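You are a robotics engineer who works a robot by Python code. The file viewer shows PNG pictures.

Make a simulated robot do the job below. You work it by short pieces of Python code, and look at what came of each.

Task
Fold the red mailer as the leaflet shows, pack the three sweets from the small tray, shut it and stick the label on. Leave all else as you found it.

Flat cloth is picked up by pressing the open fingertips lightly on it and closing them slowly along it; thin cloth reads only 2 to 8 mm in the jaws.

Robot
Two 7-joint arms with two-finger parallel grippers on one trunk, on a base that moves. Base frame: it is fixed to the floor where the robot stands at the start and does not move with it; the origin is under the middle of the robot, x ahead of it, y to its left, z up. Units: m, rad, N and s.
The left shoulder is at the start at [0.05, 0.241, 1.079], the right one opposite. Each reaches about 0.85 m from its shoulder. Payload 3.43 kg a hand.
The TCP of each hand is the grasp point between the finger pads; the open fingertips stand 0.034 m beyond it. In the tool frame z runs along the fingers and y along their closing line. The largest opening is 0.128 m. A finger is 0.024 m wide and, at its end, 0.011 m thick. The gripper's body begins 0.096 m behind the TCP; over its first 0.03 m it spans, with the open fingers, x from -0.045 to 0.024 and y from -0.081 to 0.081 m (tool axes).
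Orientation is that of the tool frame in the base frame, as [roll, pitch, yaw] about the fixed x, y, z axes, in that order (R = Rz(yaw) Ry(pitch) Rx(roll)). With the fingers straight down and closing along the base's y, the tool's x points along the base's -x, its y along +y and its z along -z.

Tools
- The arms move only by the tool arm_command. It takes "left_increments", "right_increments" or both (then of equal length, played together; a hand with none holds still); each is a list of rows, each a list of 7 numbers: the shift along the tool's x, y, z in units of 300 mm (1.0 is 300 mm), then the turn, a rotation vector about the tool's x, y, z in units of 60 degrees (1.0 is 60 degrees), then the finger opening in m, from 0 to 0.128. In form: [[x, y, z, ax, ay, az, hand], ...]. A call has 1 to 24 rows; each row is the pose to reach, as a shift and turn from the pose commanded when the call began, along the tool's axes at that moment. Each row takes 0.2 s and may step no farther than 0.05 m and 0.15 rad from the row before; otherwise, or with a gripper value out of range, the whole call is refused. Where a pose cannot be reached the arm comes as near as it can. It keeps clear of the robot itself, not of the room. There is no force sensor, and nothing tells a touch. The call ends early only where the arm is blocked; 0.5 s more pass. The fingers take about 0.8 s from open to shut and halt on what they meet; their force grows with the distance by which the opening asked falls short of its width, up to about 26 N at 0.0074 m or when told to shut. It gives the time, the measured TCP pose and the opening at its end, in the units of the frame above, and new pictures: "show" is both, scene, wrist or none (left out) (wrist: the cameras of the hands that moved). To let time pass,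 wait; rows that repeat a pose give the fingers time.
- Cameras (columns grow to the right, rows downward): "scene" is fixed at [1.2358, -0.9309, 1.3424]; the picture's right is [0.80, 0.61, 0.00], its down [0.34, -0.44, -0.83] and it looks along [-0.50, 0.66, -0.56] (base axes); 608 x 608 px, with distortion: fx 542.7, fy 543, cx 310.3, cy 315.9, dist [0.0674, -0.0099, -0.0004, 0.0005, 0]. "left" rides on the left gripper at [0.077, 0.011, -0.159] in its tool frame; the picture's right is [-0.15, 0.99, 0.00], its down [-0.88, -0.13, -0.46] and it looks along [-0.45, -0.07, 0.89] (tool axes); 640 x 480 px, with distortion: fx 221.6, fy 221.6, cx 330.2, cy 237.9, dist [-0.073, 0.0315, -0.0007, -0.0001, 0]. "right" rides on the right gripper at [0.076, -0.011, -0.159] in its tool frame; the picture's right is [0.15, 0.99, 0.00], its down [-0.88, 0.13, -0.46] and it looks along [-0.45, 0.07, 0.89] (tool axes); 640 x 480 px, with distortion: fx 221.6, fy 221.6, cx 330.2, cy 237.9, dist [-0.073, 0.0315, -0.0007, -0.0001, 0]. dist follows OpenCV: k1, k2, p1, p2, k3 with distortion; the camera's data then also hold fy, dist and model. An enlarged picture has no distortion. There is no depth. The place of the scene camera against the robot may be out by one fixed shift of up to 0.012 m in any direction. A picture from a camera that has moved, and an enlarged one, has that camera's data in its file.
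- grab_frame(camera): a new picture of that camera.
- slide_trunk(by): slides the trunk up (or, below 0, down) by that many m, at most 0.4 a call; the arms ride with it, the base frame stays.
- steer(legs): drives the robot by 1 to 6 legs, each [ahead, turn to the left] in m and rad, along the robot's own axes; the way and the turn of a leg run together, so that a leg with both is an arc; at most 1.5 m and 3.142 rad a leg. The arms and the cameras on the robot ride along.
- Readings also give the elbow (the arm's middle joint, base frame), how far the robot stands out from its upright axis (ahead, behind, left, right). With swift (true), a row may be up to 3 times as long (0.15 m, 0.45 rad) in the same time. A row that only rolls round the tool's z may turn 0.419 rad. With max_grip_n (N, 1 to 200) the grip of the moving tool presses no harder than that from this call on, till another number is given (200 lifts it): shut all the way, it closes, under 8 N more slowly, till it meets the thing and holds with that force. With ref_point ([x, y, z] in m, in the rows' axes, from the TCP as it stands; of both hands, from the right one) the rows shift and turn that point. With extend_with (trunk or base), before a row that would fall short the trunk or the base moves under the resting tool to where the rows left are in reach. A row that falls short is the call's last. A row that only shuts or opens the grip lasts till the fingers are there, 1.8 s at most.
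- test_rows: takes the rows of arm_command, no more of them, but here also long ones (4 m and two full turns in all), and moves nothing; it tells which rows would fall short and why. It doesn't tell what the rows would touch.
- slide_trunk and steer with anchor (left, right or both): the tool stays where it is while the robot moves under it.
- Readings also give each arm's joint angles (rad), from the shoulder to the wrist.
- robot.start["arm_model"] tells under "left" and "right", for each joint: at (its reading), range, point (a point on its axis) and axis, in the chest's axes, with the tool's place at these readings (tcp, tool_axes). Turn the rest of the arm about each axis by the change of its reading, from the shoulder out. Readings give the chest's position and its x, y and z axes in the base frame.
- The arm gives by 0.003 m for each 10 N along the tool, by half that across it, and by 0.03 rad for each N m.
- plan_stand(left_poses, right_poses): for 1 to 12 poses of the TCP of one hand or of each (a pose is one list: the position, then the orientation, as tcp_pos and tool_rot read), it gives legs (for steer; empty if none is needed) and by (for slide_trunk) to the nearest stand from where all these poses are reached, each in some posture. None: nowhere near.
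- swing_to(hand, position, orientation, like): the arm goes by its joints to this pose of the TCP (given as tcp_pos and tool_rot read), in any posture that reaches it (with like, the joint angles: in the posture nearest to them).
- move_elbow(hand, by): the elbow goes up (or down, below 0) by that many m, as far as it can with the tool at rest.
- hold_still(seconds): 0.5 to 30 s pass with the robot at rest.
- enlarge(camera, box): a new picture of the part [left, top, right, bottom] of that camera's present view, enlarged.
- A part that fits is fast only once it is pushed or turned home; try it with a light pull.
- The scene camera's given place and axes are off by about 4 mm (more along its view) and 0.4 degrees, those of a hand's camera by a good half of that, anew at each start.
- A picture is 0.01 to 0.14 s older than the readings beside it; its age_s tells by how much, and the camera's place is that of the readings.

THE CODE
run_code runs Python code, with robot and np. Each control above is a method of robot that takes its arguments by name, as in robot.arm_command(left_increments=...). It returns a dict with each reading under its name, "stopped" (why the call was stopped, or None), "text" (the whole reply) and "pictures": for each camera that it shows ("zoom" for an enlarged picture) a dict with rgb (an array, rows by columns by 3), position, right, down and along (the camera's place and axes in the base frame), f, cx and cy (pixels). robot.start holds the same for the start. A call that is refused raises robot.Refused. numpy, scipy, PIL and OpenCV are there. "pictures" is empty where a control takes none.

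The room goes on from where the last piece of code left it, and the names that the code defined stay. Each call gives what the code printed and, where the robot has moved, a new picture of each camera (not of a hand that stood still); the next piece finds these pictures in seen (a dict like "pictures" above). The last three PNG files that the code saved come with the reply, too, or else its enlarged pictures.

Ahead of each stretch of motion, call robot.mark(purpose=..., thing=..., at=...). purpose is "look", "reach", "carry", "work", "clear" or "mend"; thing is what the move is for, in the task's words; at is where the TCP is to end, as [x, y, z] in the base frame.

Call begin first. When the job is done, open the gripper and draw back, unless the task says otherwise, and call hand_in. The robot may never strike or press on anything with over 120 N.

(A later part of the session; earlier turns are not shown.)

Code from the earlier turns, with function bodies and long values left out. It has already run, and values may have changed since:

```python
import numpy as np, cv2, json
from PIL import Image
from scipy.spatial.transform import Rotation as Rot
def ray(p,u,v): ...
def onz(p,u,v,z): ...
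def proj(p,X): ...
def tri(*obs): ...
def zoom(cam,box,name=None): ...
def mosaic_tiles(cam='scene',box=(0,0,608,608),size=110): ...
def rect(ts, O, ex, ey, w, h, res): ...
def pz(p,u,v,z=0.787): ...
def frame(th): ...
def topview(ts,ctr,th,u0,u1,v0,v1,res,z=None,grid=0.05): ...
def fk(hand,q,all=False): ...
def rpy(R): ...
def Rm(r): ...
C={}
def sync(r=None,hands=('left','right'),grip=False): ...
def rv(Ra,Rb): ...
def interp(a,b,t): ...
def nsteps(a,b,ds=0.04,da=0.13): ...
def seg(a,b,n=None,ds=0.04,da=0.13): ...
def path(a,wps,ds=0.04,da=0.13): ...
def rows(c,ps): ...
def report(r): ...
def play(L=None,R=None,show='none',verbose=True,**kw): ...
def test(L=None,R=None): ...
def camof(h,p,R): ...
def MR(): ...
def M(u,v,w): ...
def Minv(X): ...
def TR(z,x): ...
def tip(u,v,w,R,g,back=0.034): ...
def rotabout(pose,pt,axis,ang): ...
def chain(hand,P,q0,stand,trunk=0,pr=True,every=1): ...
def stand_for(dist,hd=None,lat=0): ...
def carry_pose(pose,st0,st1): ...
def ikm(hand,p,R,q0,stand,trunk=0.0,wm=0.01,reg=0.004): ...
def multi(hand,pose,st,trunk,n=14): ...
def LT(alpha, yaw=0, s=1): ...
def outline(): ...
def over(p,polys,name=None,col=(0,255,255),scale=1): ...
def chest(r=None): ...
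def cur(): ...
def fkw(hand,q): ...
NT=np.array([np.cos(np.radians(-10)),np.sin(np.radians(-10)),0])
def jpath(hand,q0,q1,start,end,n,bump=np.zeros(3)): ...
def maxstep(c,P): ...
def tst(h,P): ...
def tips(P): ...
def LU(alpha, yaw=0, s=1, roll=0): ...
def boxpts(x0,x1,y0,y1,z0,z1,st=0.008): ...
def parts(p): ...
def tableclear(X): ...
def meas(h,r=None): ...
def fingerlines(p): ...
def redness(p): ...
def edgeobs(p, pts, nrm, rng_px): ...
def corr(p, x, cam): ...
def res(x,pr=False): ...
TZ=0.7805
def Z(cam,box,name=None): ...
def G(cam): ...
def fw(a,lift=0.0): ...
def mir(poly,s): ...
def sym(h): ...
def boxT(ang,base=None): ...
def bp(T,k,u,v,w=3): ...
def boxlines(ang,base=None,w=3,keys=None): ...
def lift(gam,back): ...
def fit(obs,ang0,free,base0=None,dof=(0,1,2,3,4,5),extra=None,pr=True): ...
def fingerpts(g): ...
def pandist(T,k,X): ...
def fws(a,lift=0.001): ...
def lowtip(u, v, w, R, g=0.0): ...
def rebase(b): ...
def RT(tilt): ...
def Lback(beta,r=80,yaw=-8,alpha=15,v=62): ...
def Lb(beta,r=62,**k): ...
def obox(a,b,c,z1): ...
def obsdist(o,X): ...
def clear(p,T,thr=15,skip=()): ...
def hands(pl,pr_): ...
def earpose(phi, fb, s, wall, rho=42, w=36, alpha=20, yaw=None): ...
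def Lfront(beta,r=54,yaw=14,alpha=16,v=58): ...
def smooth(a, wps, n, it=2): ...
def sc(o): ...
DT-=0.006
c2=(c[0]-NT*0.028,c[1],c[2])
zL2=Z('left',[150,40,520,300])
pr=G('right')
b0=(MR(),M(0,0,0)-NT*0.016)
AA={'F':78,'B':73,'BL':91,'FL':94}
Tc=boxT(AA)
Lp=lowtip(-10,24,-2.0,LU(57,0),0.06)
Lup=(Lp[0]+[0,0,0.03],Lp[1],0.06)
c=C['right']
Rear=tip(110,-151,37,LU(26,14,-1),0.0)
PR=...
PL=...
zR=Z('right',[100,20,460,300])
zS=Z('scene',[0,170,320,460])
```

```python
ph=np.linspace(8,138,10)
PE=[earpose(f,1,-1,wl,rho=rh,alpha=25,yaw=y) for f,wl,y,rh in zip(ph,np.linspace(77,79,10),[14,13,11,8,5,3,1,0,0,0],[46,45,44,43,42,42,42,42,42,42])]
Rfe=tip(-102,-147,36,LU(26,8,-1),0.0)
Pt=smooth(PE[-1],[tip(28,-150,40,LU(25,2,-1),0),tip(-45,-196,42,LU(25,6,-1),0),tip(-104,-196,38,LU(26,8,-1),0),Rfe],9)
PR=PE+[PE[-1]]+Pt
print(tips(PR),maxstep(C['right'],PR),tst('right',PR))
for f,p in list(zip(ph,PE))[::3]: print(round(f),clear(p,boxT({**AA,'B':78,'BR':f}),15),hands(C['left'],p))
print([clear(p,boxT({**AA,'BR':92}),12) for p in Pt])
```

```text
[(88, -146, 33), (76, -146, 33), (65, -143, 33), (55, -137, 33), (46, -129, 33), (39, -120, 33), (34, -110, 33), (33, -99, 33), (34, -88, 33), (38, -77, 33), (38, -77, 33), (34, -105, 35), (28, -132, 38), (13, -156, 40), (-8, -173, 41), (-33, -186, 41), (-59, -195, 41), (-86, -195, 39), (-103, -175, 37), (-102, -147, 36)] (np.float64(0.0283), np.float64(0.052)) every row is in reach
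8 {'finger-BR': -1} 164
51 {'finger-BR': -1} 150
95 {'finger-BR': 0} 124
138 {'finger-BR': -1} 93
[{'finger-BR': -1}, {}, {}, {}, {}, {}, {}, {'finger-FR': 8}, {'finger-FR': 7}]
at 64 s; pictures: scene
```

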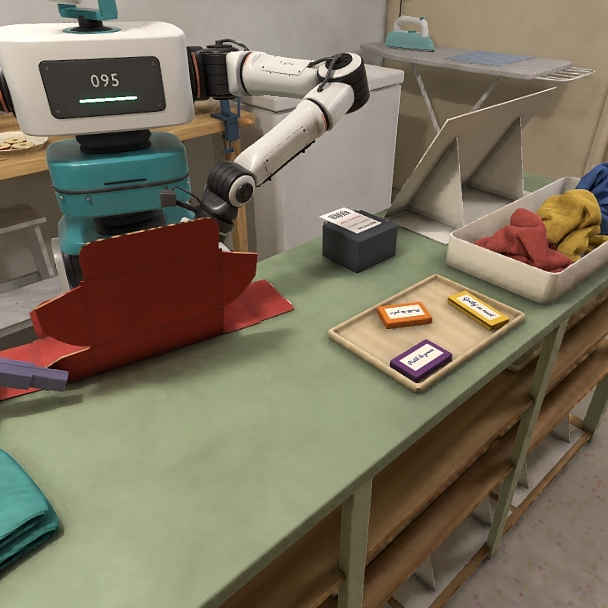

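```python
robot.mark(purpose='work',thing='red mailer back-right ear',at=PE[-1][0].tolist())
r=play(L=[(Lp[0]-[0,0,0.0015],Lp[1],0.06)],R=PR)
AA['BR']=91
zR=Z('right',[200,20,580,300]); zL2=Z('left',[170,0,450,210])
over(zR,boxlines(AA),'a.png',scale=1.4); _=over(zL2,boxlines(AA),'b.png',scale=1.4)
```

```text
t=69.5 stopped=None
 left p=[ 0.5539 -0.4344  0.8166] err(mm)=[ 1.  -0.5  5.5] rot(deg)=[-0.6  0.1 -0.3] g=0.0601 q=[ 1.65  0.61 -1.99  1.82 -1.39  0.62 -0.36]
 right p=[ 0.3793 -0.5988  0.8322] err(mm)=[0.3 0.4 0.8] rot(deg)=[ 0.3  0.2 -0.2] g=0.0002 q=[ 0.32  1.15 -0.6   1.74  2.28 -1.16  1.6 ]
at 69 s; pictures: scene, right, a.png, b.png
```

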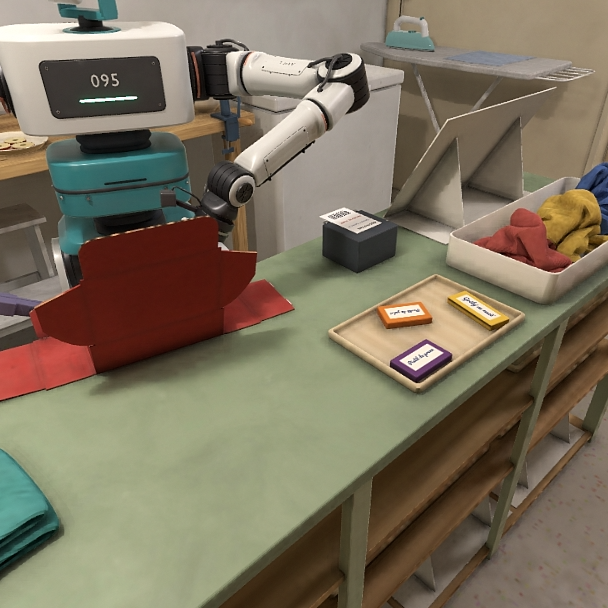

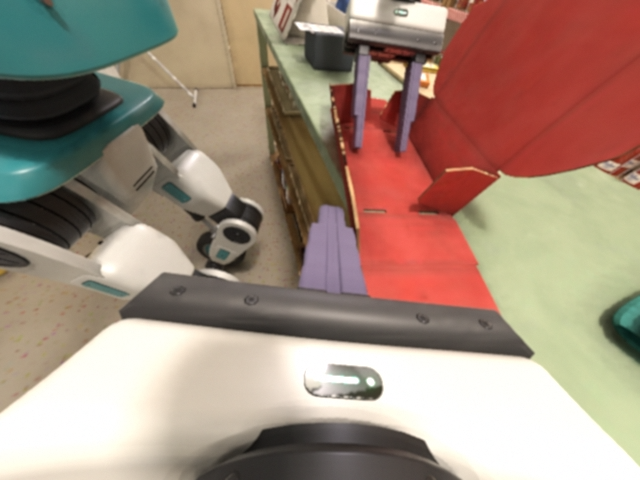

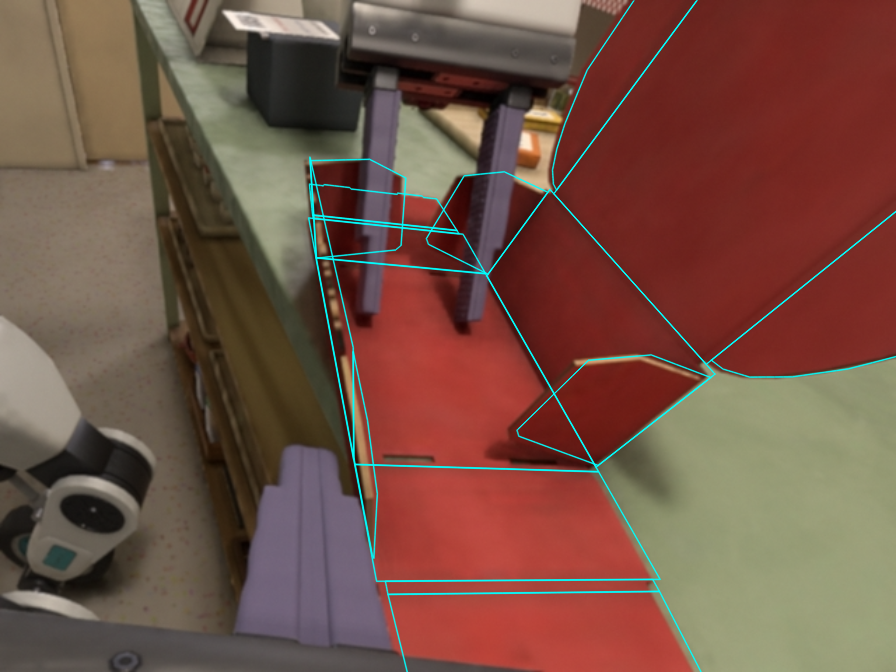

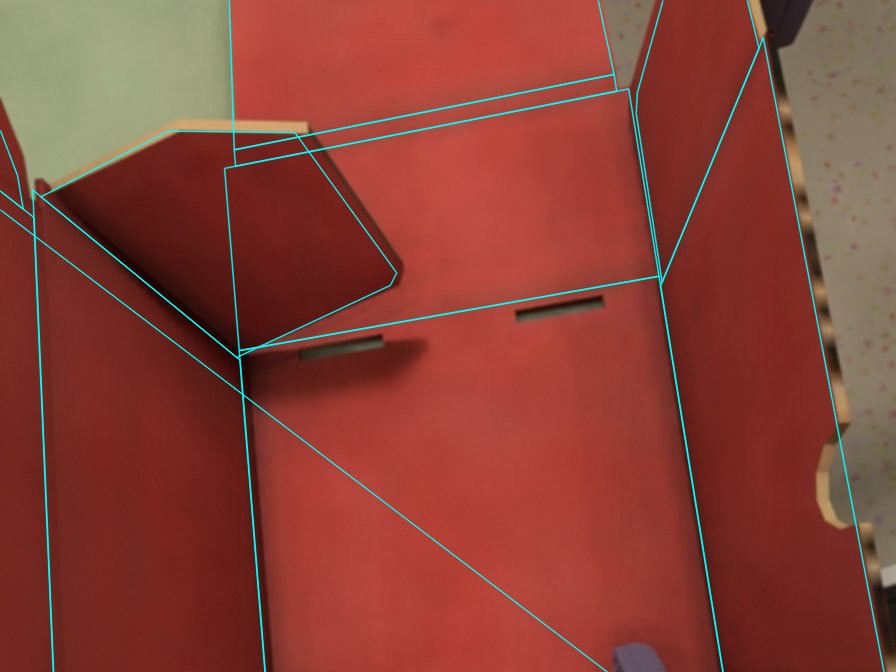

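```python
ph=np.linspace(6,136,10)
PE=[earpose(f,-1,-1,wl,alpha=26,yaw=y) for f,wl,y in zip(ph,np.linspace(83,84,10),[8,8,7,6,5,4,3,2,2,2])]
Run=tip(-57,-231,-30,LU(33,22,-1),0.0)
Pt=smooth(PE[-1],[tip(-34,-160,40,LU(28,8,-1),0),tip(-98,-240,36,LU(32,20,-1),0),tip(-98,-246,-30,LU(33,22,-1),0),Run],10)
PR=PE+[PE[-1]]+Pt
print(tips(PR),maxstep(C['right'],PR),tst('right',PR))
print([clear(p,boxT({**AA,'FR':92}),14) for p in Pt])
```

```text
[(-84, -142, 32), (-73, -143, 32), (-62, -141, 32), (-52, -137, 32), (-43, -130, 32), (-36, -122, 32), (-31, -111, 32), (-29, -100, 32), (-30, -89, 32), (-34, -79, 32), (-34, -79, 32), (-34, -105, 35), (-35, -132, 37), (-41, -158, 39), (-53, -182, 39), (-69, -203, 38), (-85, -224, 33), (-96, -240, 16), (-97, -244, -10), (-82, -240, -29), (-57, -231, -30)] (np.float64(0.0268), np.float64(0.058)) every row is in reach
[{'finger-FR': -1}, {}, {}, {}, {}, {}, {}, {}, {}, {'finger-table': 13, 'finger-IR': 1}]
at 69 s; pictures: scene
```

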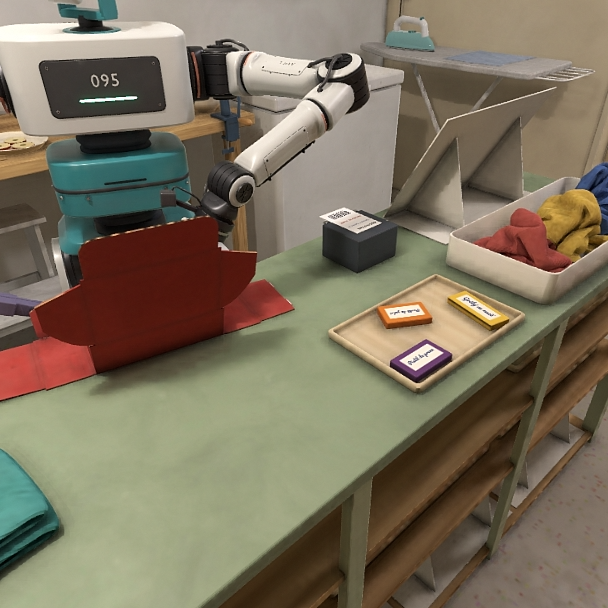

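```python
Run=tip(-57,-230,-38,LU(32,22,-1),0.0)
Pt=smooth(PE[-1],[tip(-34,-160,40,LU(28,8,-1),0),tip(-98,-240,36,LU(32,20,-1),0),tip(-100,-246,-38,LU(32,22,-1),0),Run],10)
PR=PE+[PE[-1]]+Pt
print([clear(p,boxT({**AA,'FR':92}),14) for p in Pt],tst('right',PR))
robot.mark(purpose='work',thing='red mailer front-right ear',at=PE[-1][0].tolist())
r=play(R=PR)
AA['FR']=91
zR=Z('right',[230,0,580,300]); zL2=Z('left',[170,0,450,210])
edge=[np.array([*(NT[:2]*DT+np.array([-NT[1],NT[0]])*k),TZ]) for k in(-0.7,-0.5,-0.3)]
over(zR,boxlines(AA)+[edge],'a.png',scale=1.4); _=over(zL2,boxlines(AA),'b.png',scale=1.4)
```

```text
[{'finger-FR': -1}, {}, {}, {}, {}, {}, {}, {}, {}, {'finger-table': 13, 'finger-IR': 8}] every row is in reach
t=74.2 stopped=None
 left p=[ 0.5539 -0.4343  0.8175] err(mm)=[ 1.  -0.4  6.4] rot(deg)=[-0.5  0.1  0.1] g=0.0601 q=[ 1.65  0.6  -2.    1.82 -1.4   0.62 -0.35]
 right p=[ 0.3834 -0.6877  0.7614] err(mm)=[-0.2 -0.4  0.9] rot(deg)=[-0.1  0.3  0.1] g=0.0002 q=[ 0.3   1.13 -0.62  1.51  2.23 -1.05  1.54]
at 74 s; pictures: scene, right, a.png, b.png
```

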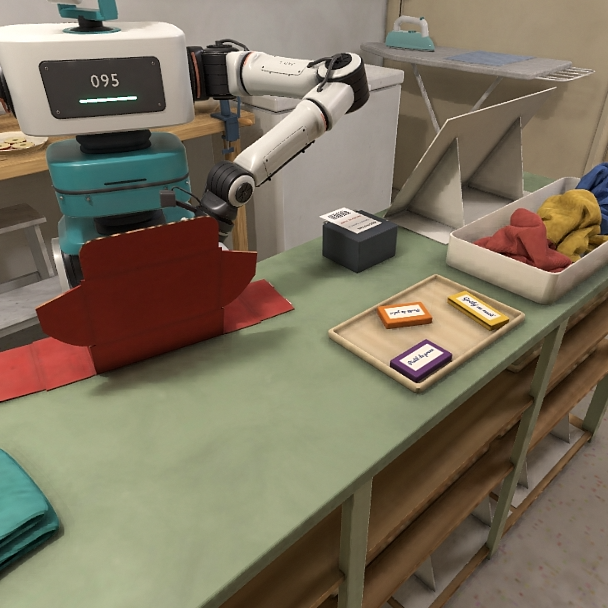

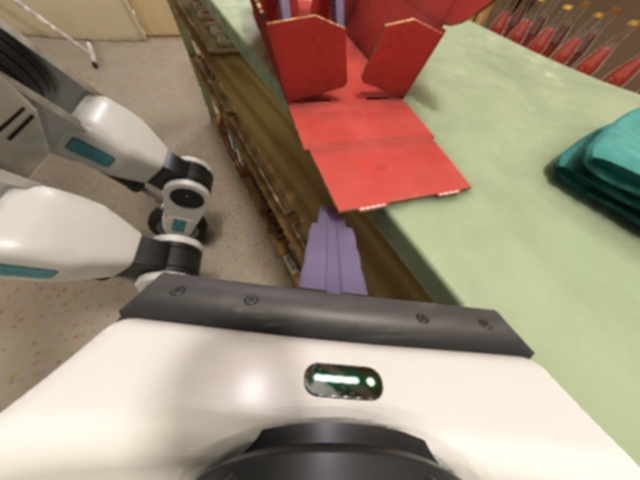

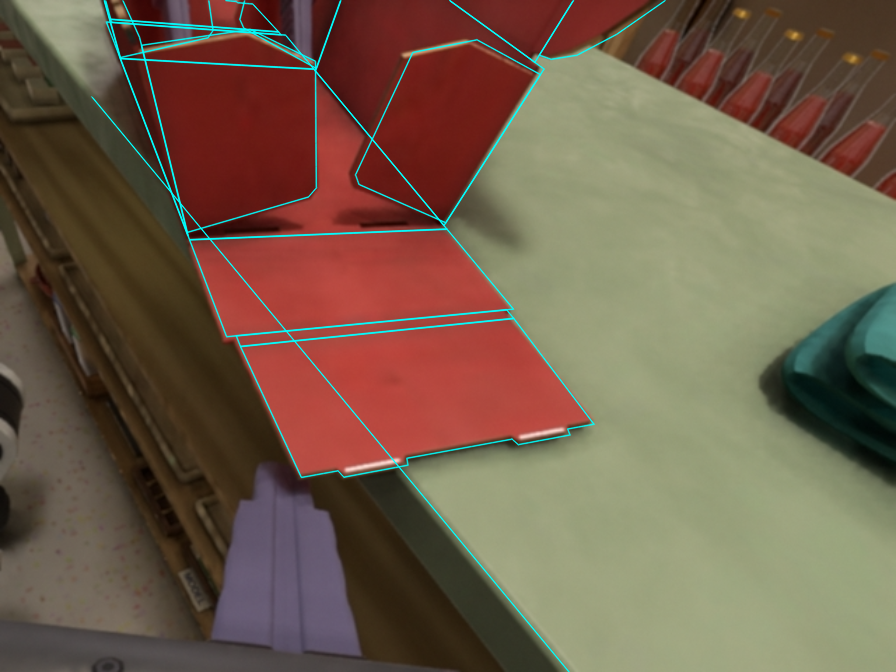

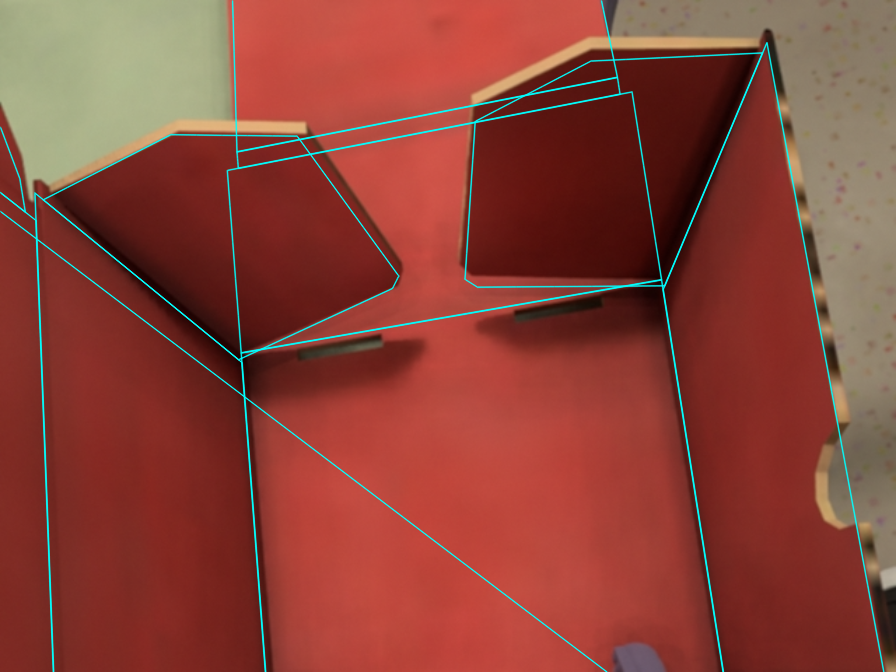

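```python
def side2d(S,TI):
    d=lambda a:np.array([np.cos(np.radians(a)),np.sin(np.radians(a))]); nrm=lambda a:np.array([np.sin(np.radians(a)),-np.cos(np.radians(a))])
    H0=np.array([109.,3]); H1=H0+69.5*d(S); H2=H1+6.5*d(S+TI/2)
    return H0,d(S),nrm(S),H2,d(S+TI),nrm(S+TI)
def rollpose(S,TI,alpha,s,rho=42,u=-5,slack=1.0,info=False):
    H0,d0,n0,H2,d2,n2=side2d(S,TI); a=np.radians(alpha); z=np.array([-np.cos(a),-np.sin(a)]); y=np.array([np.sin(a),-np.cos(a)])
    # fingertip corners relative to the pad's end edge (rounded by 1 mm)
    cu=[-0.7*y-0.7*z,-10.3*y-0.7*z]; cl=[0.7*y-0.7*z,10.3*y-0.7*z]
    c=min(cu,key=lambda c:c@n2); Eu=H2+rho*d2+3*n2-c
    c=min(cl,key=lambda c:c@n0); gap=(3+slack-(Eu+c-H0)@n0)/(y@n0)
    tc=Eu+y*gap/2
    if info: print(S,TI,alpha,'gap %.1f'%gap,'upper',np.round(Eu),'lower r %.0f'%((Eu+y*gap+c-H0)@d0))
    return tip(u,s*tc[0],tc[1],LU(alpha,0,s,90),max(0,gap)/1000)
def liftpose(S,alpha,yaw,roll,s,u,rr=112):
    H0,d0,n0,_,_,_=side2d(S,0); c=H0+rr*d0+(3+12)*n0
    return tip(u,s*c[0],c[1],LU(alpha,yaw,s,roll),0.0,back=0.026)
def keys(s,verbose=False):
    return [rollpose(S,TI,al,s,rho=rh,info=verbose) for S,TI,al,rh in[(76,28,26,36),(85,40,31,40),(89,62,43,42),(89,85,56,42),(89,105,66,42),(89,125,75,42),(89,145,83,43),(89,162,88,45)]]
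K=keys(-1,True)
PA=[tip(-54,-228,-12,LU(32,21,-1,4),0),tip(-50,-226,12,LU(32,19,-1,11),0)]+[liftpose(S,al,yw,ro,-1,u) for S,al,yw,ro,u in zip(np.linspace(20,72,9),np.linspace(32,28,9),np.linspace(17,2,9),np.linspace(18,78,9),[-42,-32,-24,-17,-12,-8,-5,-5,-5])]
P=PA+path(PA[-1],K[:4],0.03,0.12)
print(len(P),maxstep(C['right'],P),tips(P),tst('right',P+K[4:]))
print([clear(p,boxT(AA),14,skip=('SR','TR','IR')) for p in P+K[4:]],min(hands(C['left'],p) for p in K))
```

```text
76 28 26 gap 19.8 upper [124. 103.] lower r 85
85 40 31 gap 49.0 upper [ 93. 112.] lower r 67
89 62 43 gap 60.5 upper [ 72. 100.] lower r 53
89 85 56 gap 58.2 upper [65. 84.] lower r 48
89 105 66 gap 53.5 upper [64. 68.] lower r 44
89 125 75 gap 45.9 upper [68. 54.] lower r 39
89 145 83 gap 36.1 upper [77. 41.] lower r 34
89 162 88 gap 25.8 upper [87. 31.] lower r 28
18 (np.float64(0.0263), np.float64(0.151)) [(-54, -228, -12), (-50, -226, 12), (-40, -213, 23), (-30, -209, 35), (-22, -204, 47), (-16, -198, 59), (-11, -191, 69), (-7, -182, 79), (-4, -173, 87), (-5, -162, 95), (-5, -151, 101), (-5, -140, 98), (-5, -128, 94), (-5, -105, 91), (-5, -99, 84), (-5, -92, 78), (-5, -90, 73), (-5, -89, 67)] every row is in reach
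[{'finger-table': 10}, {'finger-table': 9}, {'finger-table': 12}, {}, {}, {}, {}, {}, {}, {}, {}, {}, {}, {'finger-FR': 12}, {'finger-FR': 9}, {'finger-FR': 6, 'finger-BR': 13}, {'finger-FR': 6, 'finger-BR': 13}, {'finger-FR': 6, 'finger-BR': 12}, {'finger-FR': 6, 'finger-BR': 11}, {'finger-FR': 6, 'finger-BR': 10}, {'finger-FR': 5, 'finger-BR': 8}, {'finger-FR': 5, 'finger-BR': 7}] 56
at 74 s; pictures: scene
```

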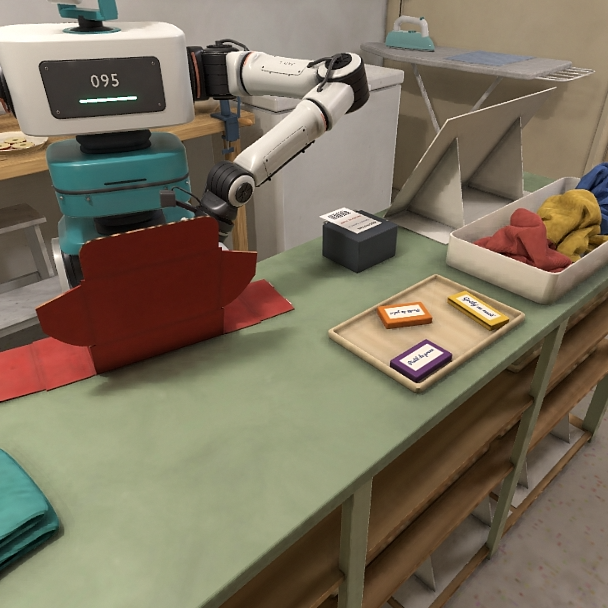

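```python
def keys(s,verbose=False):
    return [rollpose(S,TI,al,s,rho=rh,info=verbose) for S,TI,al,rh in[(76,28,24,36),(85,40,27,40),(89,62,41,42),(89,85,55,42),(89,105,66,42),(89,125,75,42),(89,145,83,43),(89,162,88,45)]]
K=keys(-1,True)
PA=[tip(-54,-228,-12,LU(32,21,-1,6),0),tip(-50,-226,12,LU(32,19,-1,13),0)]+[liftpose(S,al,yw,ro,-1,u) for S,al,yw,ro,u in zip(np.linspace(20,72,10),np.linspace(32,26,10),np.linspace(17,1,10),np.linspace(20,84,10),[-42,-32,-24,-17,-12,-8,-5,-5,-5,-5])]
print(maxstep(C['right'],PA),[clear(p,boxT(AA),14,skip=('SR','TR','IR')) for p in PA])
robot.mark(purpose='work',thing='red mailer right side wall',at=K[3][0].tolist())
r=play(R=PA)
zS=Z('scene',[0,230,180,410]); zL2=Z('left',[170,0,450,210])
A2={**AA,'SR':60,'TR':15,'IR':15}
over(zS,boxlines(A2,keys=['SR','TR','IR']),'a.png',scale=1.2); _=over(zL2,boxlines(A2,keys=['SR','TR','IR']),'b.png',scale=1.2)
```

```text
76 28 24 gap 21.2 upper [124. 103.] lower r 84
85 40 27 gap 54.5 upper [ 93. 112.] lower r 61
89 62 41 gap 62.9 upper [ 72. 100.] lower r 50
89 85 55 gap 58.9 upper [65. 84.] lower r 47
89 105 66 gap 53.5 upper [64. 68.] lower r 44
89 125 75 gap 45.9 upper [68. 54.] lower r 39
89 145 83 gap 36.1 upper [77. 41.] lower r 34
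89 162 88 gap 25.8 upper [87. 31.] lower r 28
(np.float64(0.0263), np.float64(0.144)) [{'finger-table': 11}, {'finger-table': 9}, {'finger-table': 12}, {}, {}, {}, {}, {}, {}, {}, {}, {}]
t=76.9 stopped=None
 left p=[ 0.555  -0.4355  0.8177] err(mm)=[ 2.1 -1.6  6.6] rot(deg)=[-0.7  0.1  0.4] g=0.0596 q=[ 1.65  0.6  -2.    1.82 -1.4   0.62 -0.34]
 right p=[ 0.4712 -0.6413  0.8976] err(mm)=[0.8 0.6 0.8] rot(deg)=[-0.1  0.1  0.1] g=0.0002 q=[ 0.75  0.76 -0.52  1.31  2.03 -1.61  0.3 ]
at 77 s; pictures: scene, right, a.png, b.png
```

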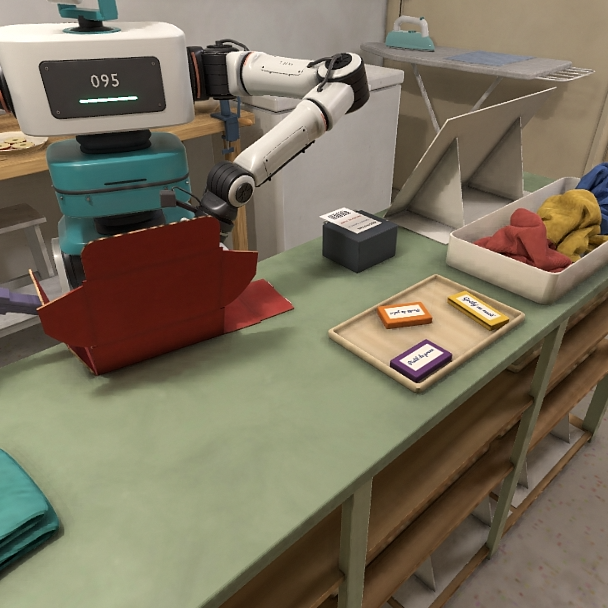

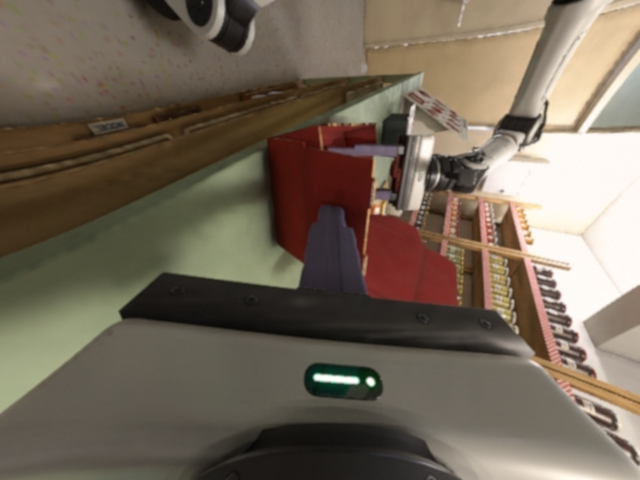

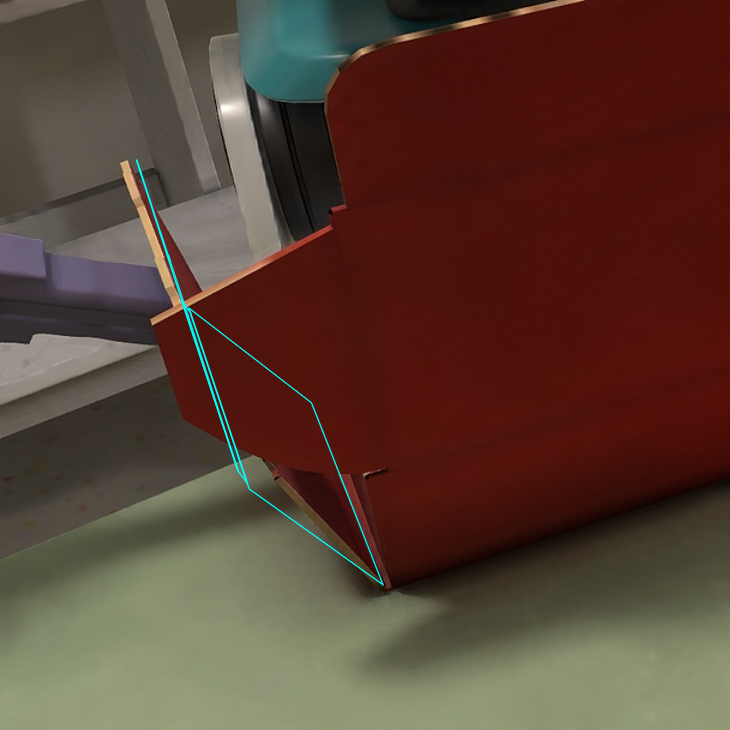

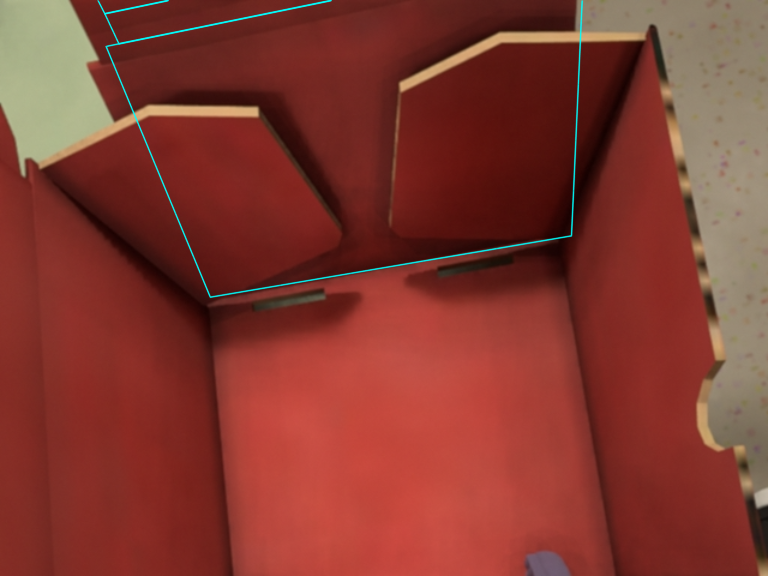

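```python
P=path(C['right'],K[:4],0.022,0.12); print(len(P),tst('right',P))
r=play(R=P)
zS=Z('scene',[0,230,180,410]); zL2=Z('left',[170,0,450,210]); zR=Z('right',[230,60,470,300])
A2={**AA,'SR':89,'TR':42,'IR':43}
kk=['SR','TR','IR']
over(zS,boxlines(A2,keys=kk),'a.png',scale=1.2); over(zL2,boxlines(A2,keys=kk),'b.png',scale=1.2); _=over(zR,boxlines(A2,keys=kk),'c.png',scale=1.2)
```

```text
10 every row is in reach
t=79.6 stopped=None
 left p=[ 0.555  -0.4355  0.8177] err(mm)=[ 2.1 -1.6  6.6] rot(deg)=[-0.6  0.1  0.3] g=0.0596 q=[ 1.65  0.6  -2.    1.82 -1.4   0.62 -0.34]
 right p=[ 0.5001 -0.5744  0.8771] err(mm)=[1.  0.4 1.9] rot(deg)=[ 0.2  0.  -0.3] g=0.0591 q=[ 0.95  0.68 -0.79  1.62  1.61 -1.57  0.62]
at 80 s; pictures: scene, right, a.png, b.png, c.png
```

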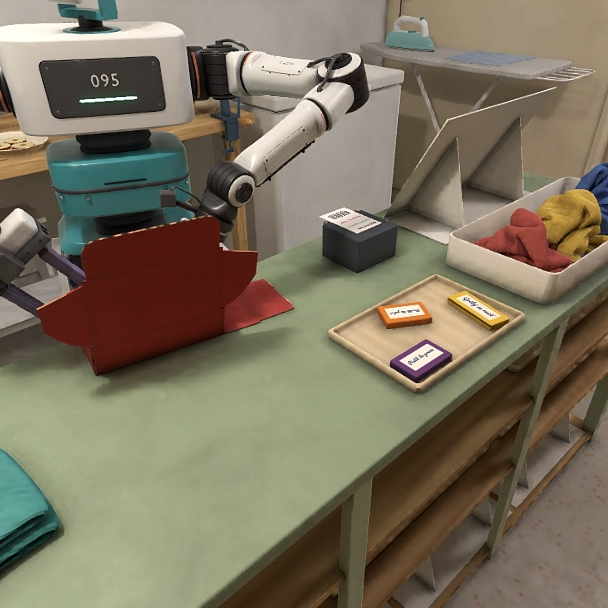

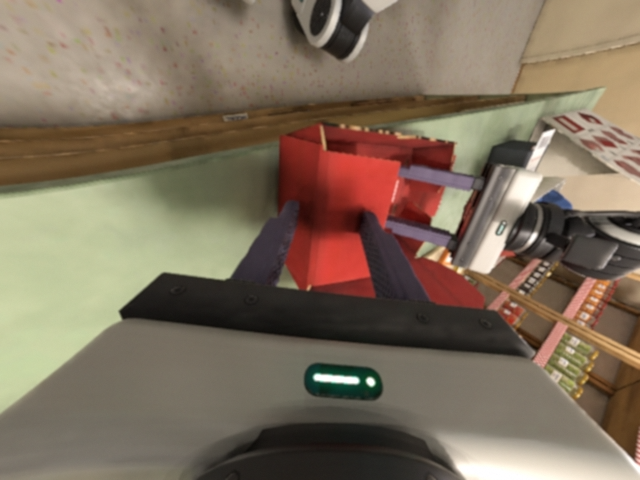

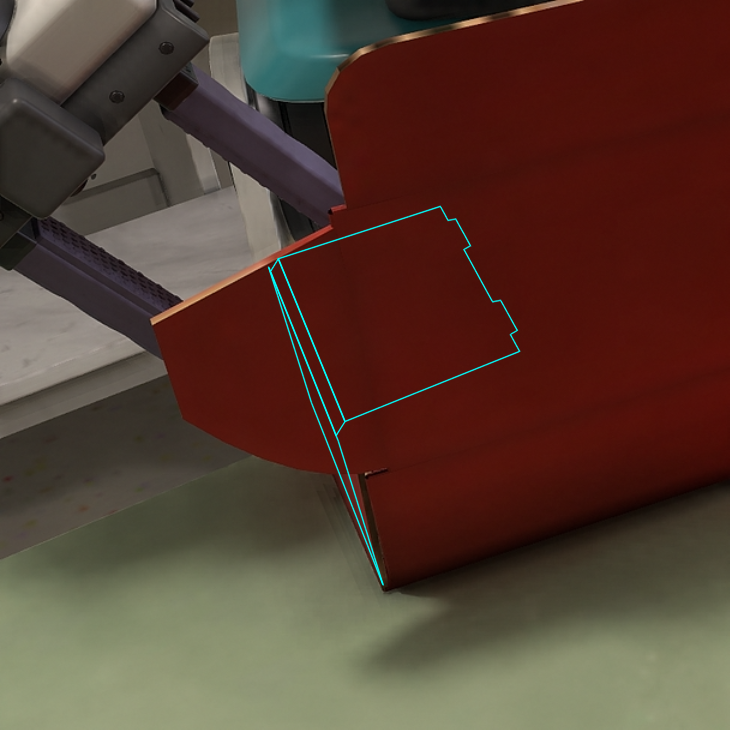

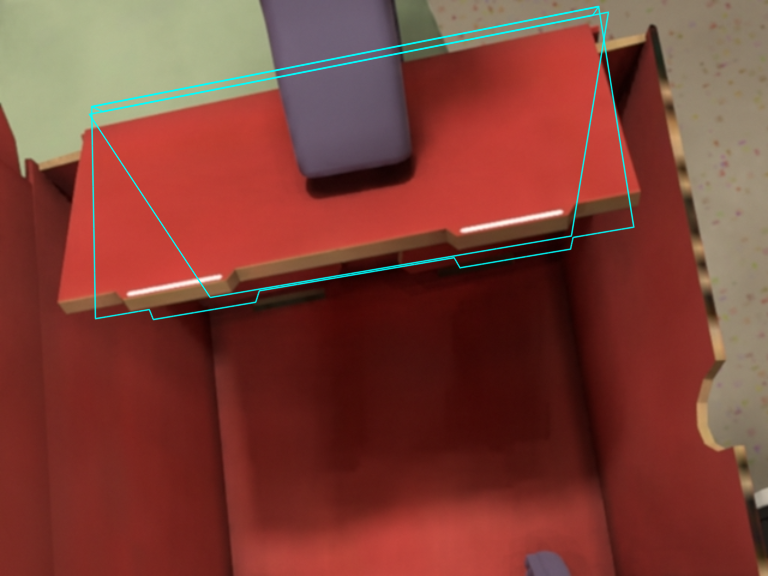

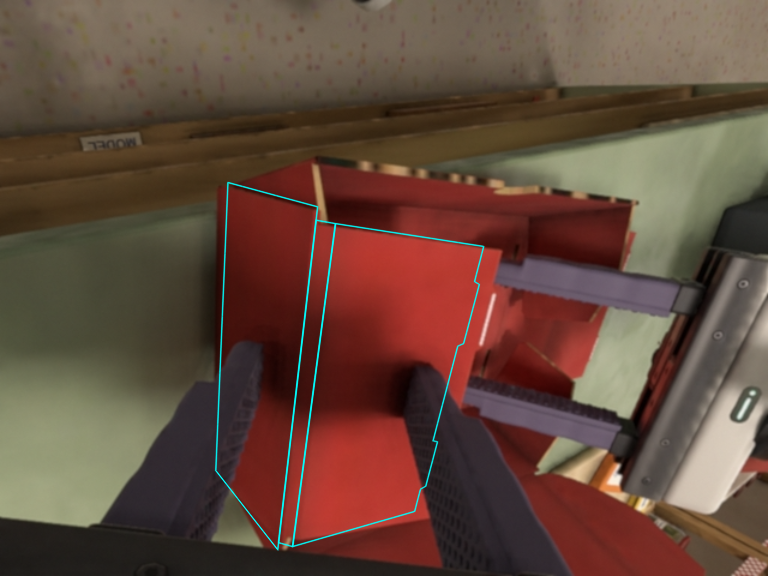

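```python
P=path(C['right'],K[4:],0.012,0.10); print(len(P),tst('right',P))
robot.mark(purpose='work',thing='red mailer right inner wall',at=K[-1][0].tolist())
r=play(R=P)
zL2=Z('left',[170,0,450,210]); zR=Z('right',[230,60,470,300])
A2={**AA,'SR':89,'TR':81,'IR':81}
over(zL2,boxlines(A2,keys=kk),'b.png',scale=1.2); _=over(zR,boxlines(A2,keys=kk),'c.png',scale=1.2)
```

```text
7 every row is in reach
t=81.4 stopped=None
 left p=[ 0.5545 -0.4352  0.8178] err(mm)=[ 1.6 -1.3  6.7] rot(deg)=[-1.  -0.1  0.2] g=0.0591 q=[ 1.65  0.6  -2.    1.81 -1.4   0.61 -0.35]
 right p=[ 0.5048 -0.5621  0.8749] err(mm)=[ 2.9  6.1 29.5] rot(deg)=[ 3.  -2.2  0.3] g=0.0386 q=[ 1.2   0.51 -1.09  1.66  1.32 -1.79  0.89]
at 82 s; pictures: scene, right, b.png, c.png
```

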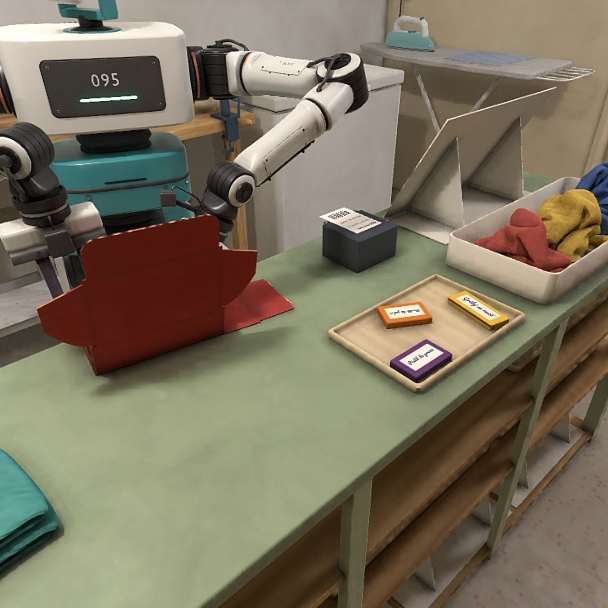

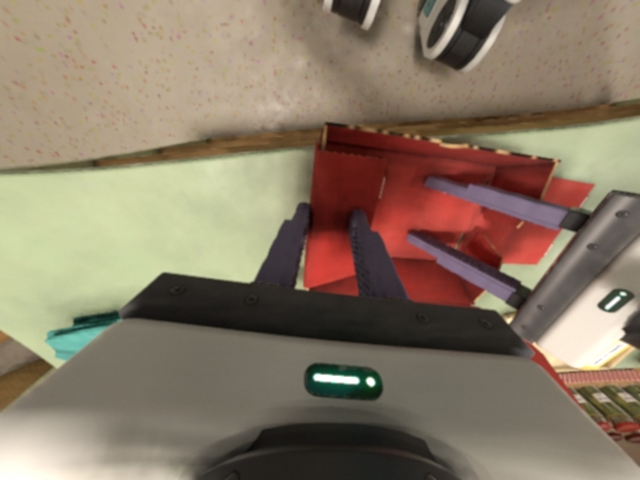

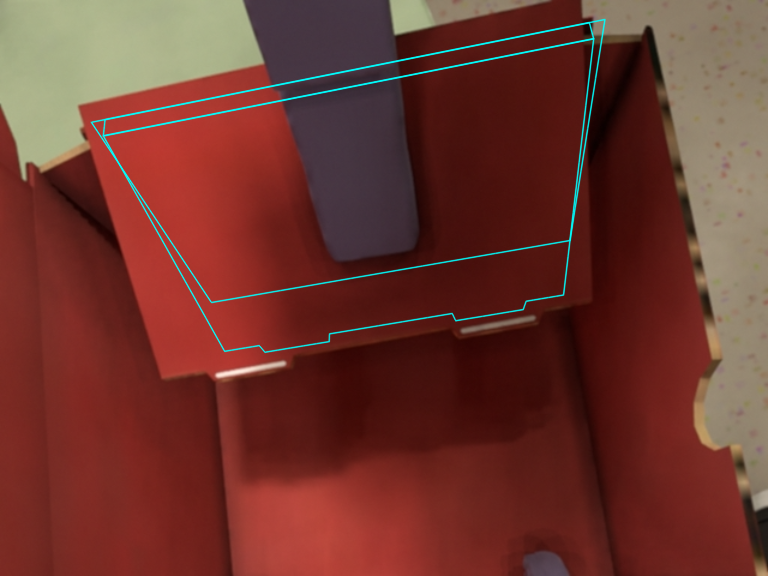

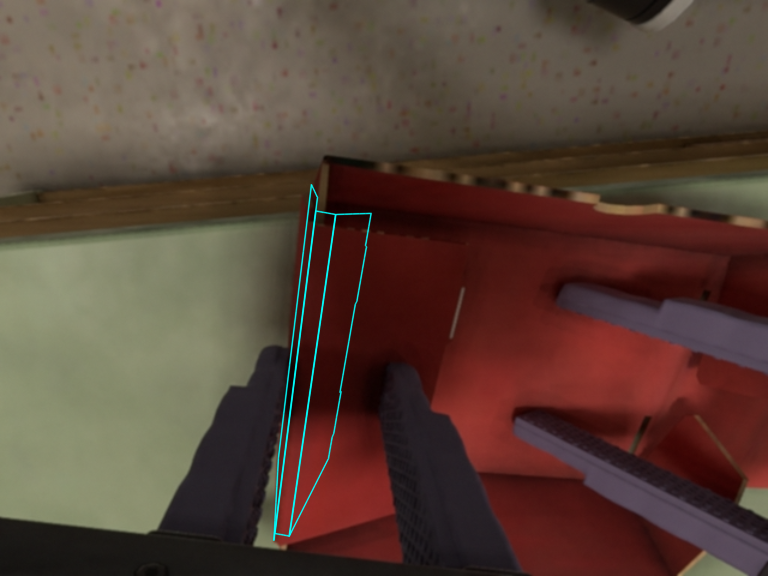

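```python
print(r['text'])
z1=Z('right',[290,110,390,200],'a.png'); z2=Z('left',[170,20,270,100]); z2b=Z('left',[350,0,450,80]); Image.fromarray(np.hstack([z2['rgb'],z2b['rgb']])).save('b.png'); z3=Z('scene',[50,290,140,380],'c.png')
s=1/1.2
obs=sc([(zL2,'IR',(63.5,-252,0),(162,378)),(zL2,'IR',(-63.5,-252,0),(591,301)),(zL2,'IR',(66.5,-185,0),(79,105)),(zL2,'SR',(70.5,-178.5,3),(82,130)),(zL2,'SR',(-70.5,-178.5,3),(592,20)),(zR,'IR',(-63.5,-252,0),(468,243)),(zR,'IR',(-66.5,-185,0),(314,222)),(zR,'SR',(-70.5,-178.5,0),(306,208))])
A,Bs=fit(obs,{**AA,'SR':90,'TR':40,'IR':85},['SR','TR','IR'],dof=(0,1))
print(tips([meas('right'),C['right']]))
```

```text
t: 81.4
left_tcp_pos: [0.5545, -0.4352, 0.8178]
left_tool_rot: [-3.132, -0.591, -1.97]
left_gripper_width: 0.0591
left_joint angles: [1.646, 0.6, -1.995, 1.812, -1.4, 0.614, -0.346]
left_elbow: [0.6366, -0.0362, 1.1253]
right_tcp_pos: [0.5048, -0.5621, 0.8749]
right_tool_rot: [3.043, 0.015, 2.749]
right_gripper_width: 0.0386
right_joint angles: [1.203, 0.506, -1.093, 1.662, 1.319, -1.794, 0.892]
right_elbow: [0.2298, -0.7015, 1.0216]
right joints allow a turn about the tool's z of: [2.094, -3.84]
trunk travel left (down, up): [-0.284, 0.117]
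robot x, y, heading: [0.1579, -0.2201, -0.544]
stands out: [0.522, 0.28, 0.471, 0.446]
chest position: [0.1548, -0.2139, 1.1139]
chest axes: [[0.8548, -0.5189, 0.0053], [0.5189, 0.8548, -0.0011], [-0.0039, 0.0037, 1.0]]
  res IR (-63.5, -252, 0) [-1.7  1.3]
  res SR (-70.5, -178.5, 3) [-0.1  2.8]
  res IR (-66.5, -185, 0) [2.4 0.4]
{'SR': 76.2, 'TR': 26.5, 'IR': 103.9} base at [ 2.8 14.5  0. ] rot [0. 0. 0.] rms 1.44
[(-4, -91, 61), (-5, -100, 31)]
at 86 s; pictures: a.png, b.png, c.png
```

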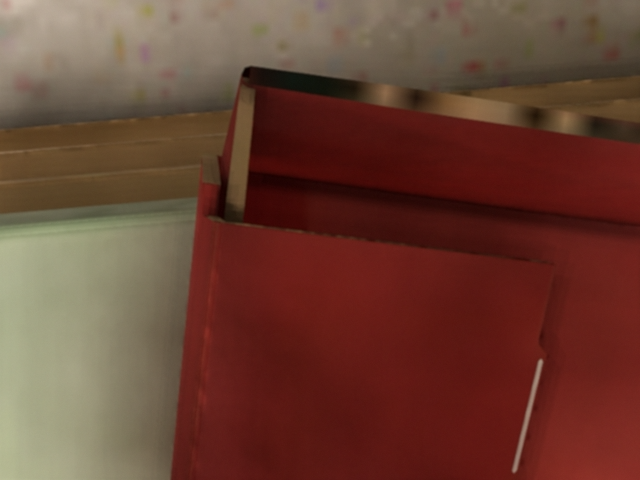

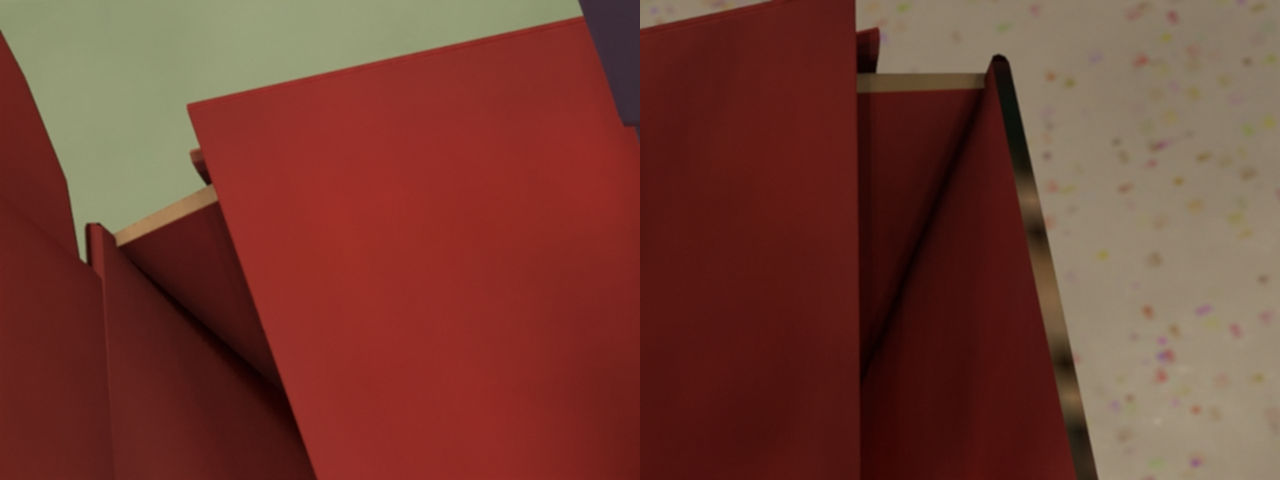

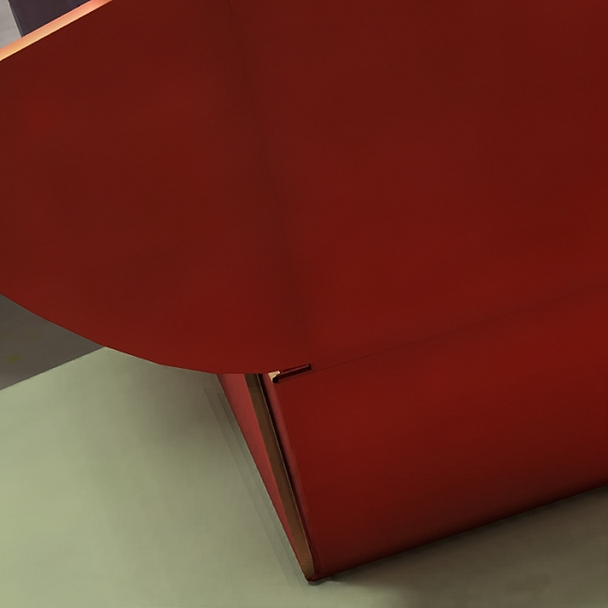

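```python
u1=tip(-5,-93,68,LU(80,0,-1,90),0.058)
Rrel=rollpose(68,76,38,-1,rho=42,info=True)
P=seg(C['right'],u1,3); P=[(p[0],p[1],g) for p,g in zip(P,(0.045,0.055,0.058))]+path(u1,[rollpose(82,88,54,-1,info=True),Rrel],0.02,0.13)
print(tips(P),maxstep(C['right'],P))
robot.mark(purpose='mend',thing='red mailer right inner wall',at=Rrel[0].tolist())
r=play(R=P)
zL2=Z('left',[170,0,450,210]); zR=Z('right',[250,80,430,260]); zS=Z('scene',[0,230,180,410])
A2={**AA,'SR':68,'TR':15,'IR':62}
over(zS,boxlines(A2,keys=kk),'a.png',scale=1.2); over(zL2,boxlines(A2),'b.png',scale=1.2); _=over(zR,boxlines(A2,keys=kk),'c.png',scale=1.2)
```

```text
68 76 38 gap 54.1 upper [101. 100.] lower r 60
82 88 54 gap 55.7 upper [74. 86.] lower r 52
[(-5, -98, 43), (-5, -95, 56), (-5, -93, 68), (-5, -94, 68), (-5, -95, 68), (-5, -95, 69), (-5, -97, 70), (-5, -103, 73), (-5, -110, 75), (-5, -118, 79)] (np.float64(0.0122), np.float64(0.113))
t=88.9 stopped=None
 left p=[ 0.5546 -0.4355  0.8177] err(mm)=[ 1.7 -1.6  6.6] rot(deg)=[-0.7  0.2  0.4] g=0.0588 q=[ 1.66  0.6  -2.    1.82 -1.4   0.62 -0.34]
 right p=[ 0.4847 -0.6083  0.8808] err(mm)=[-0.4 -0.2  0.8] rot(deg)=[ 0.2  0.3 -0.3] g=0.0537 q=[ 0.83  0.77 -0.69  1.46  1.89 -1.52  0.34]
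at 89 s; pictures: scene, right, a.png, b.png, c.png
```

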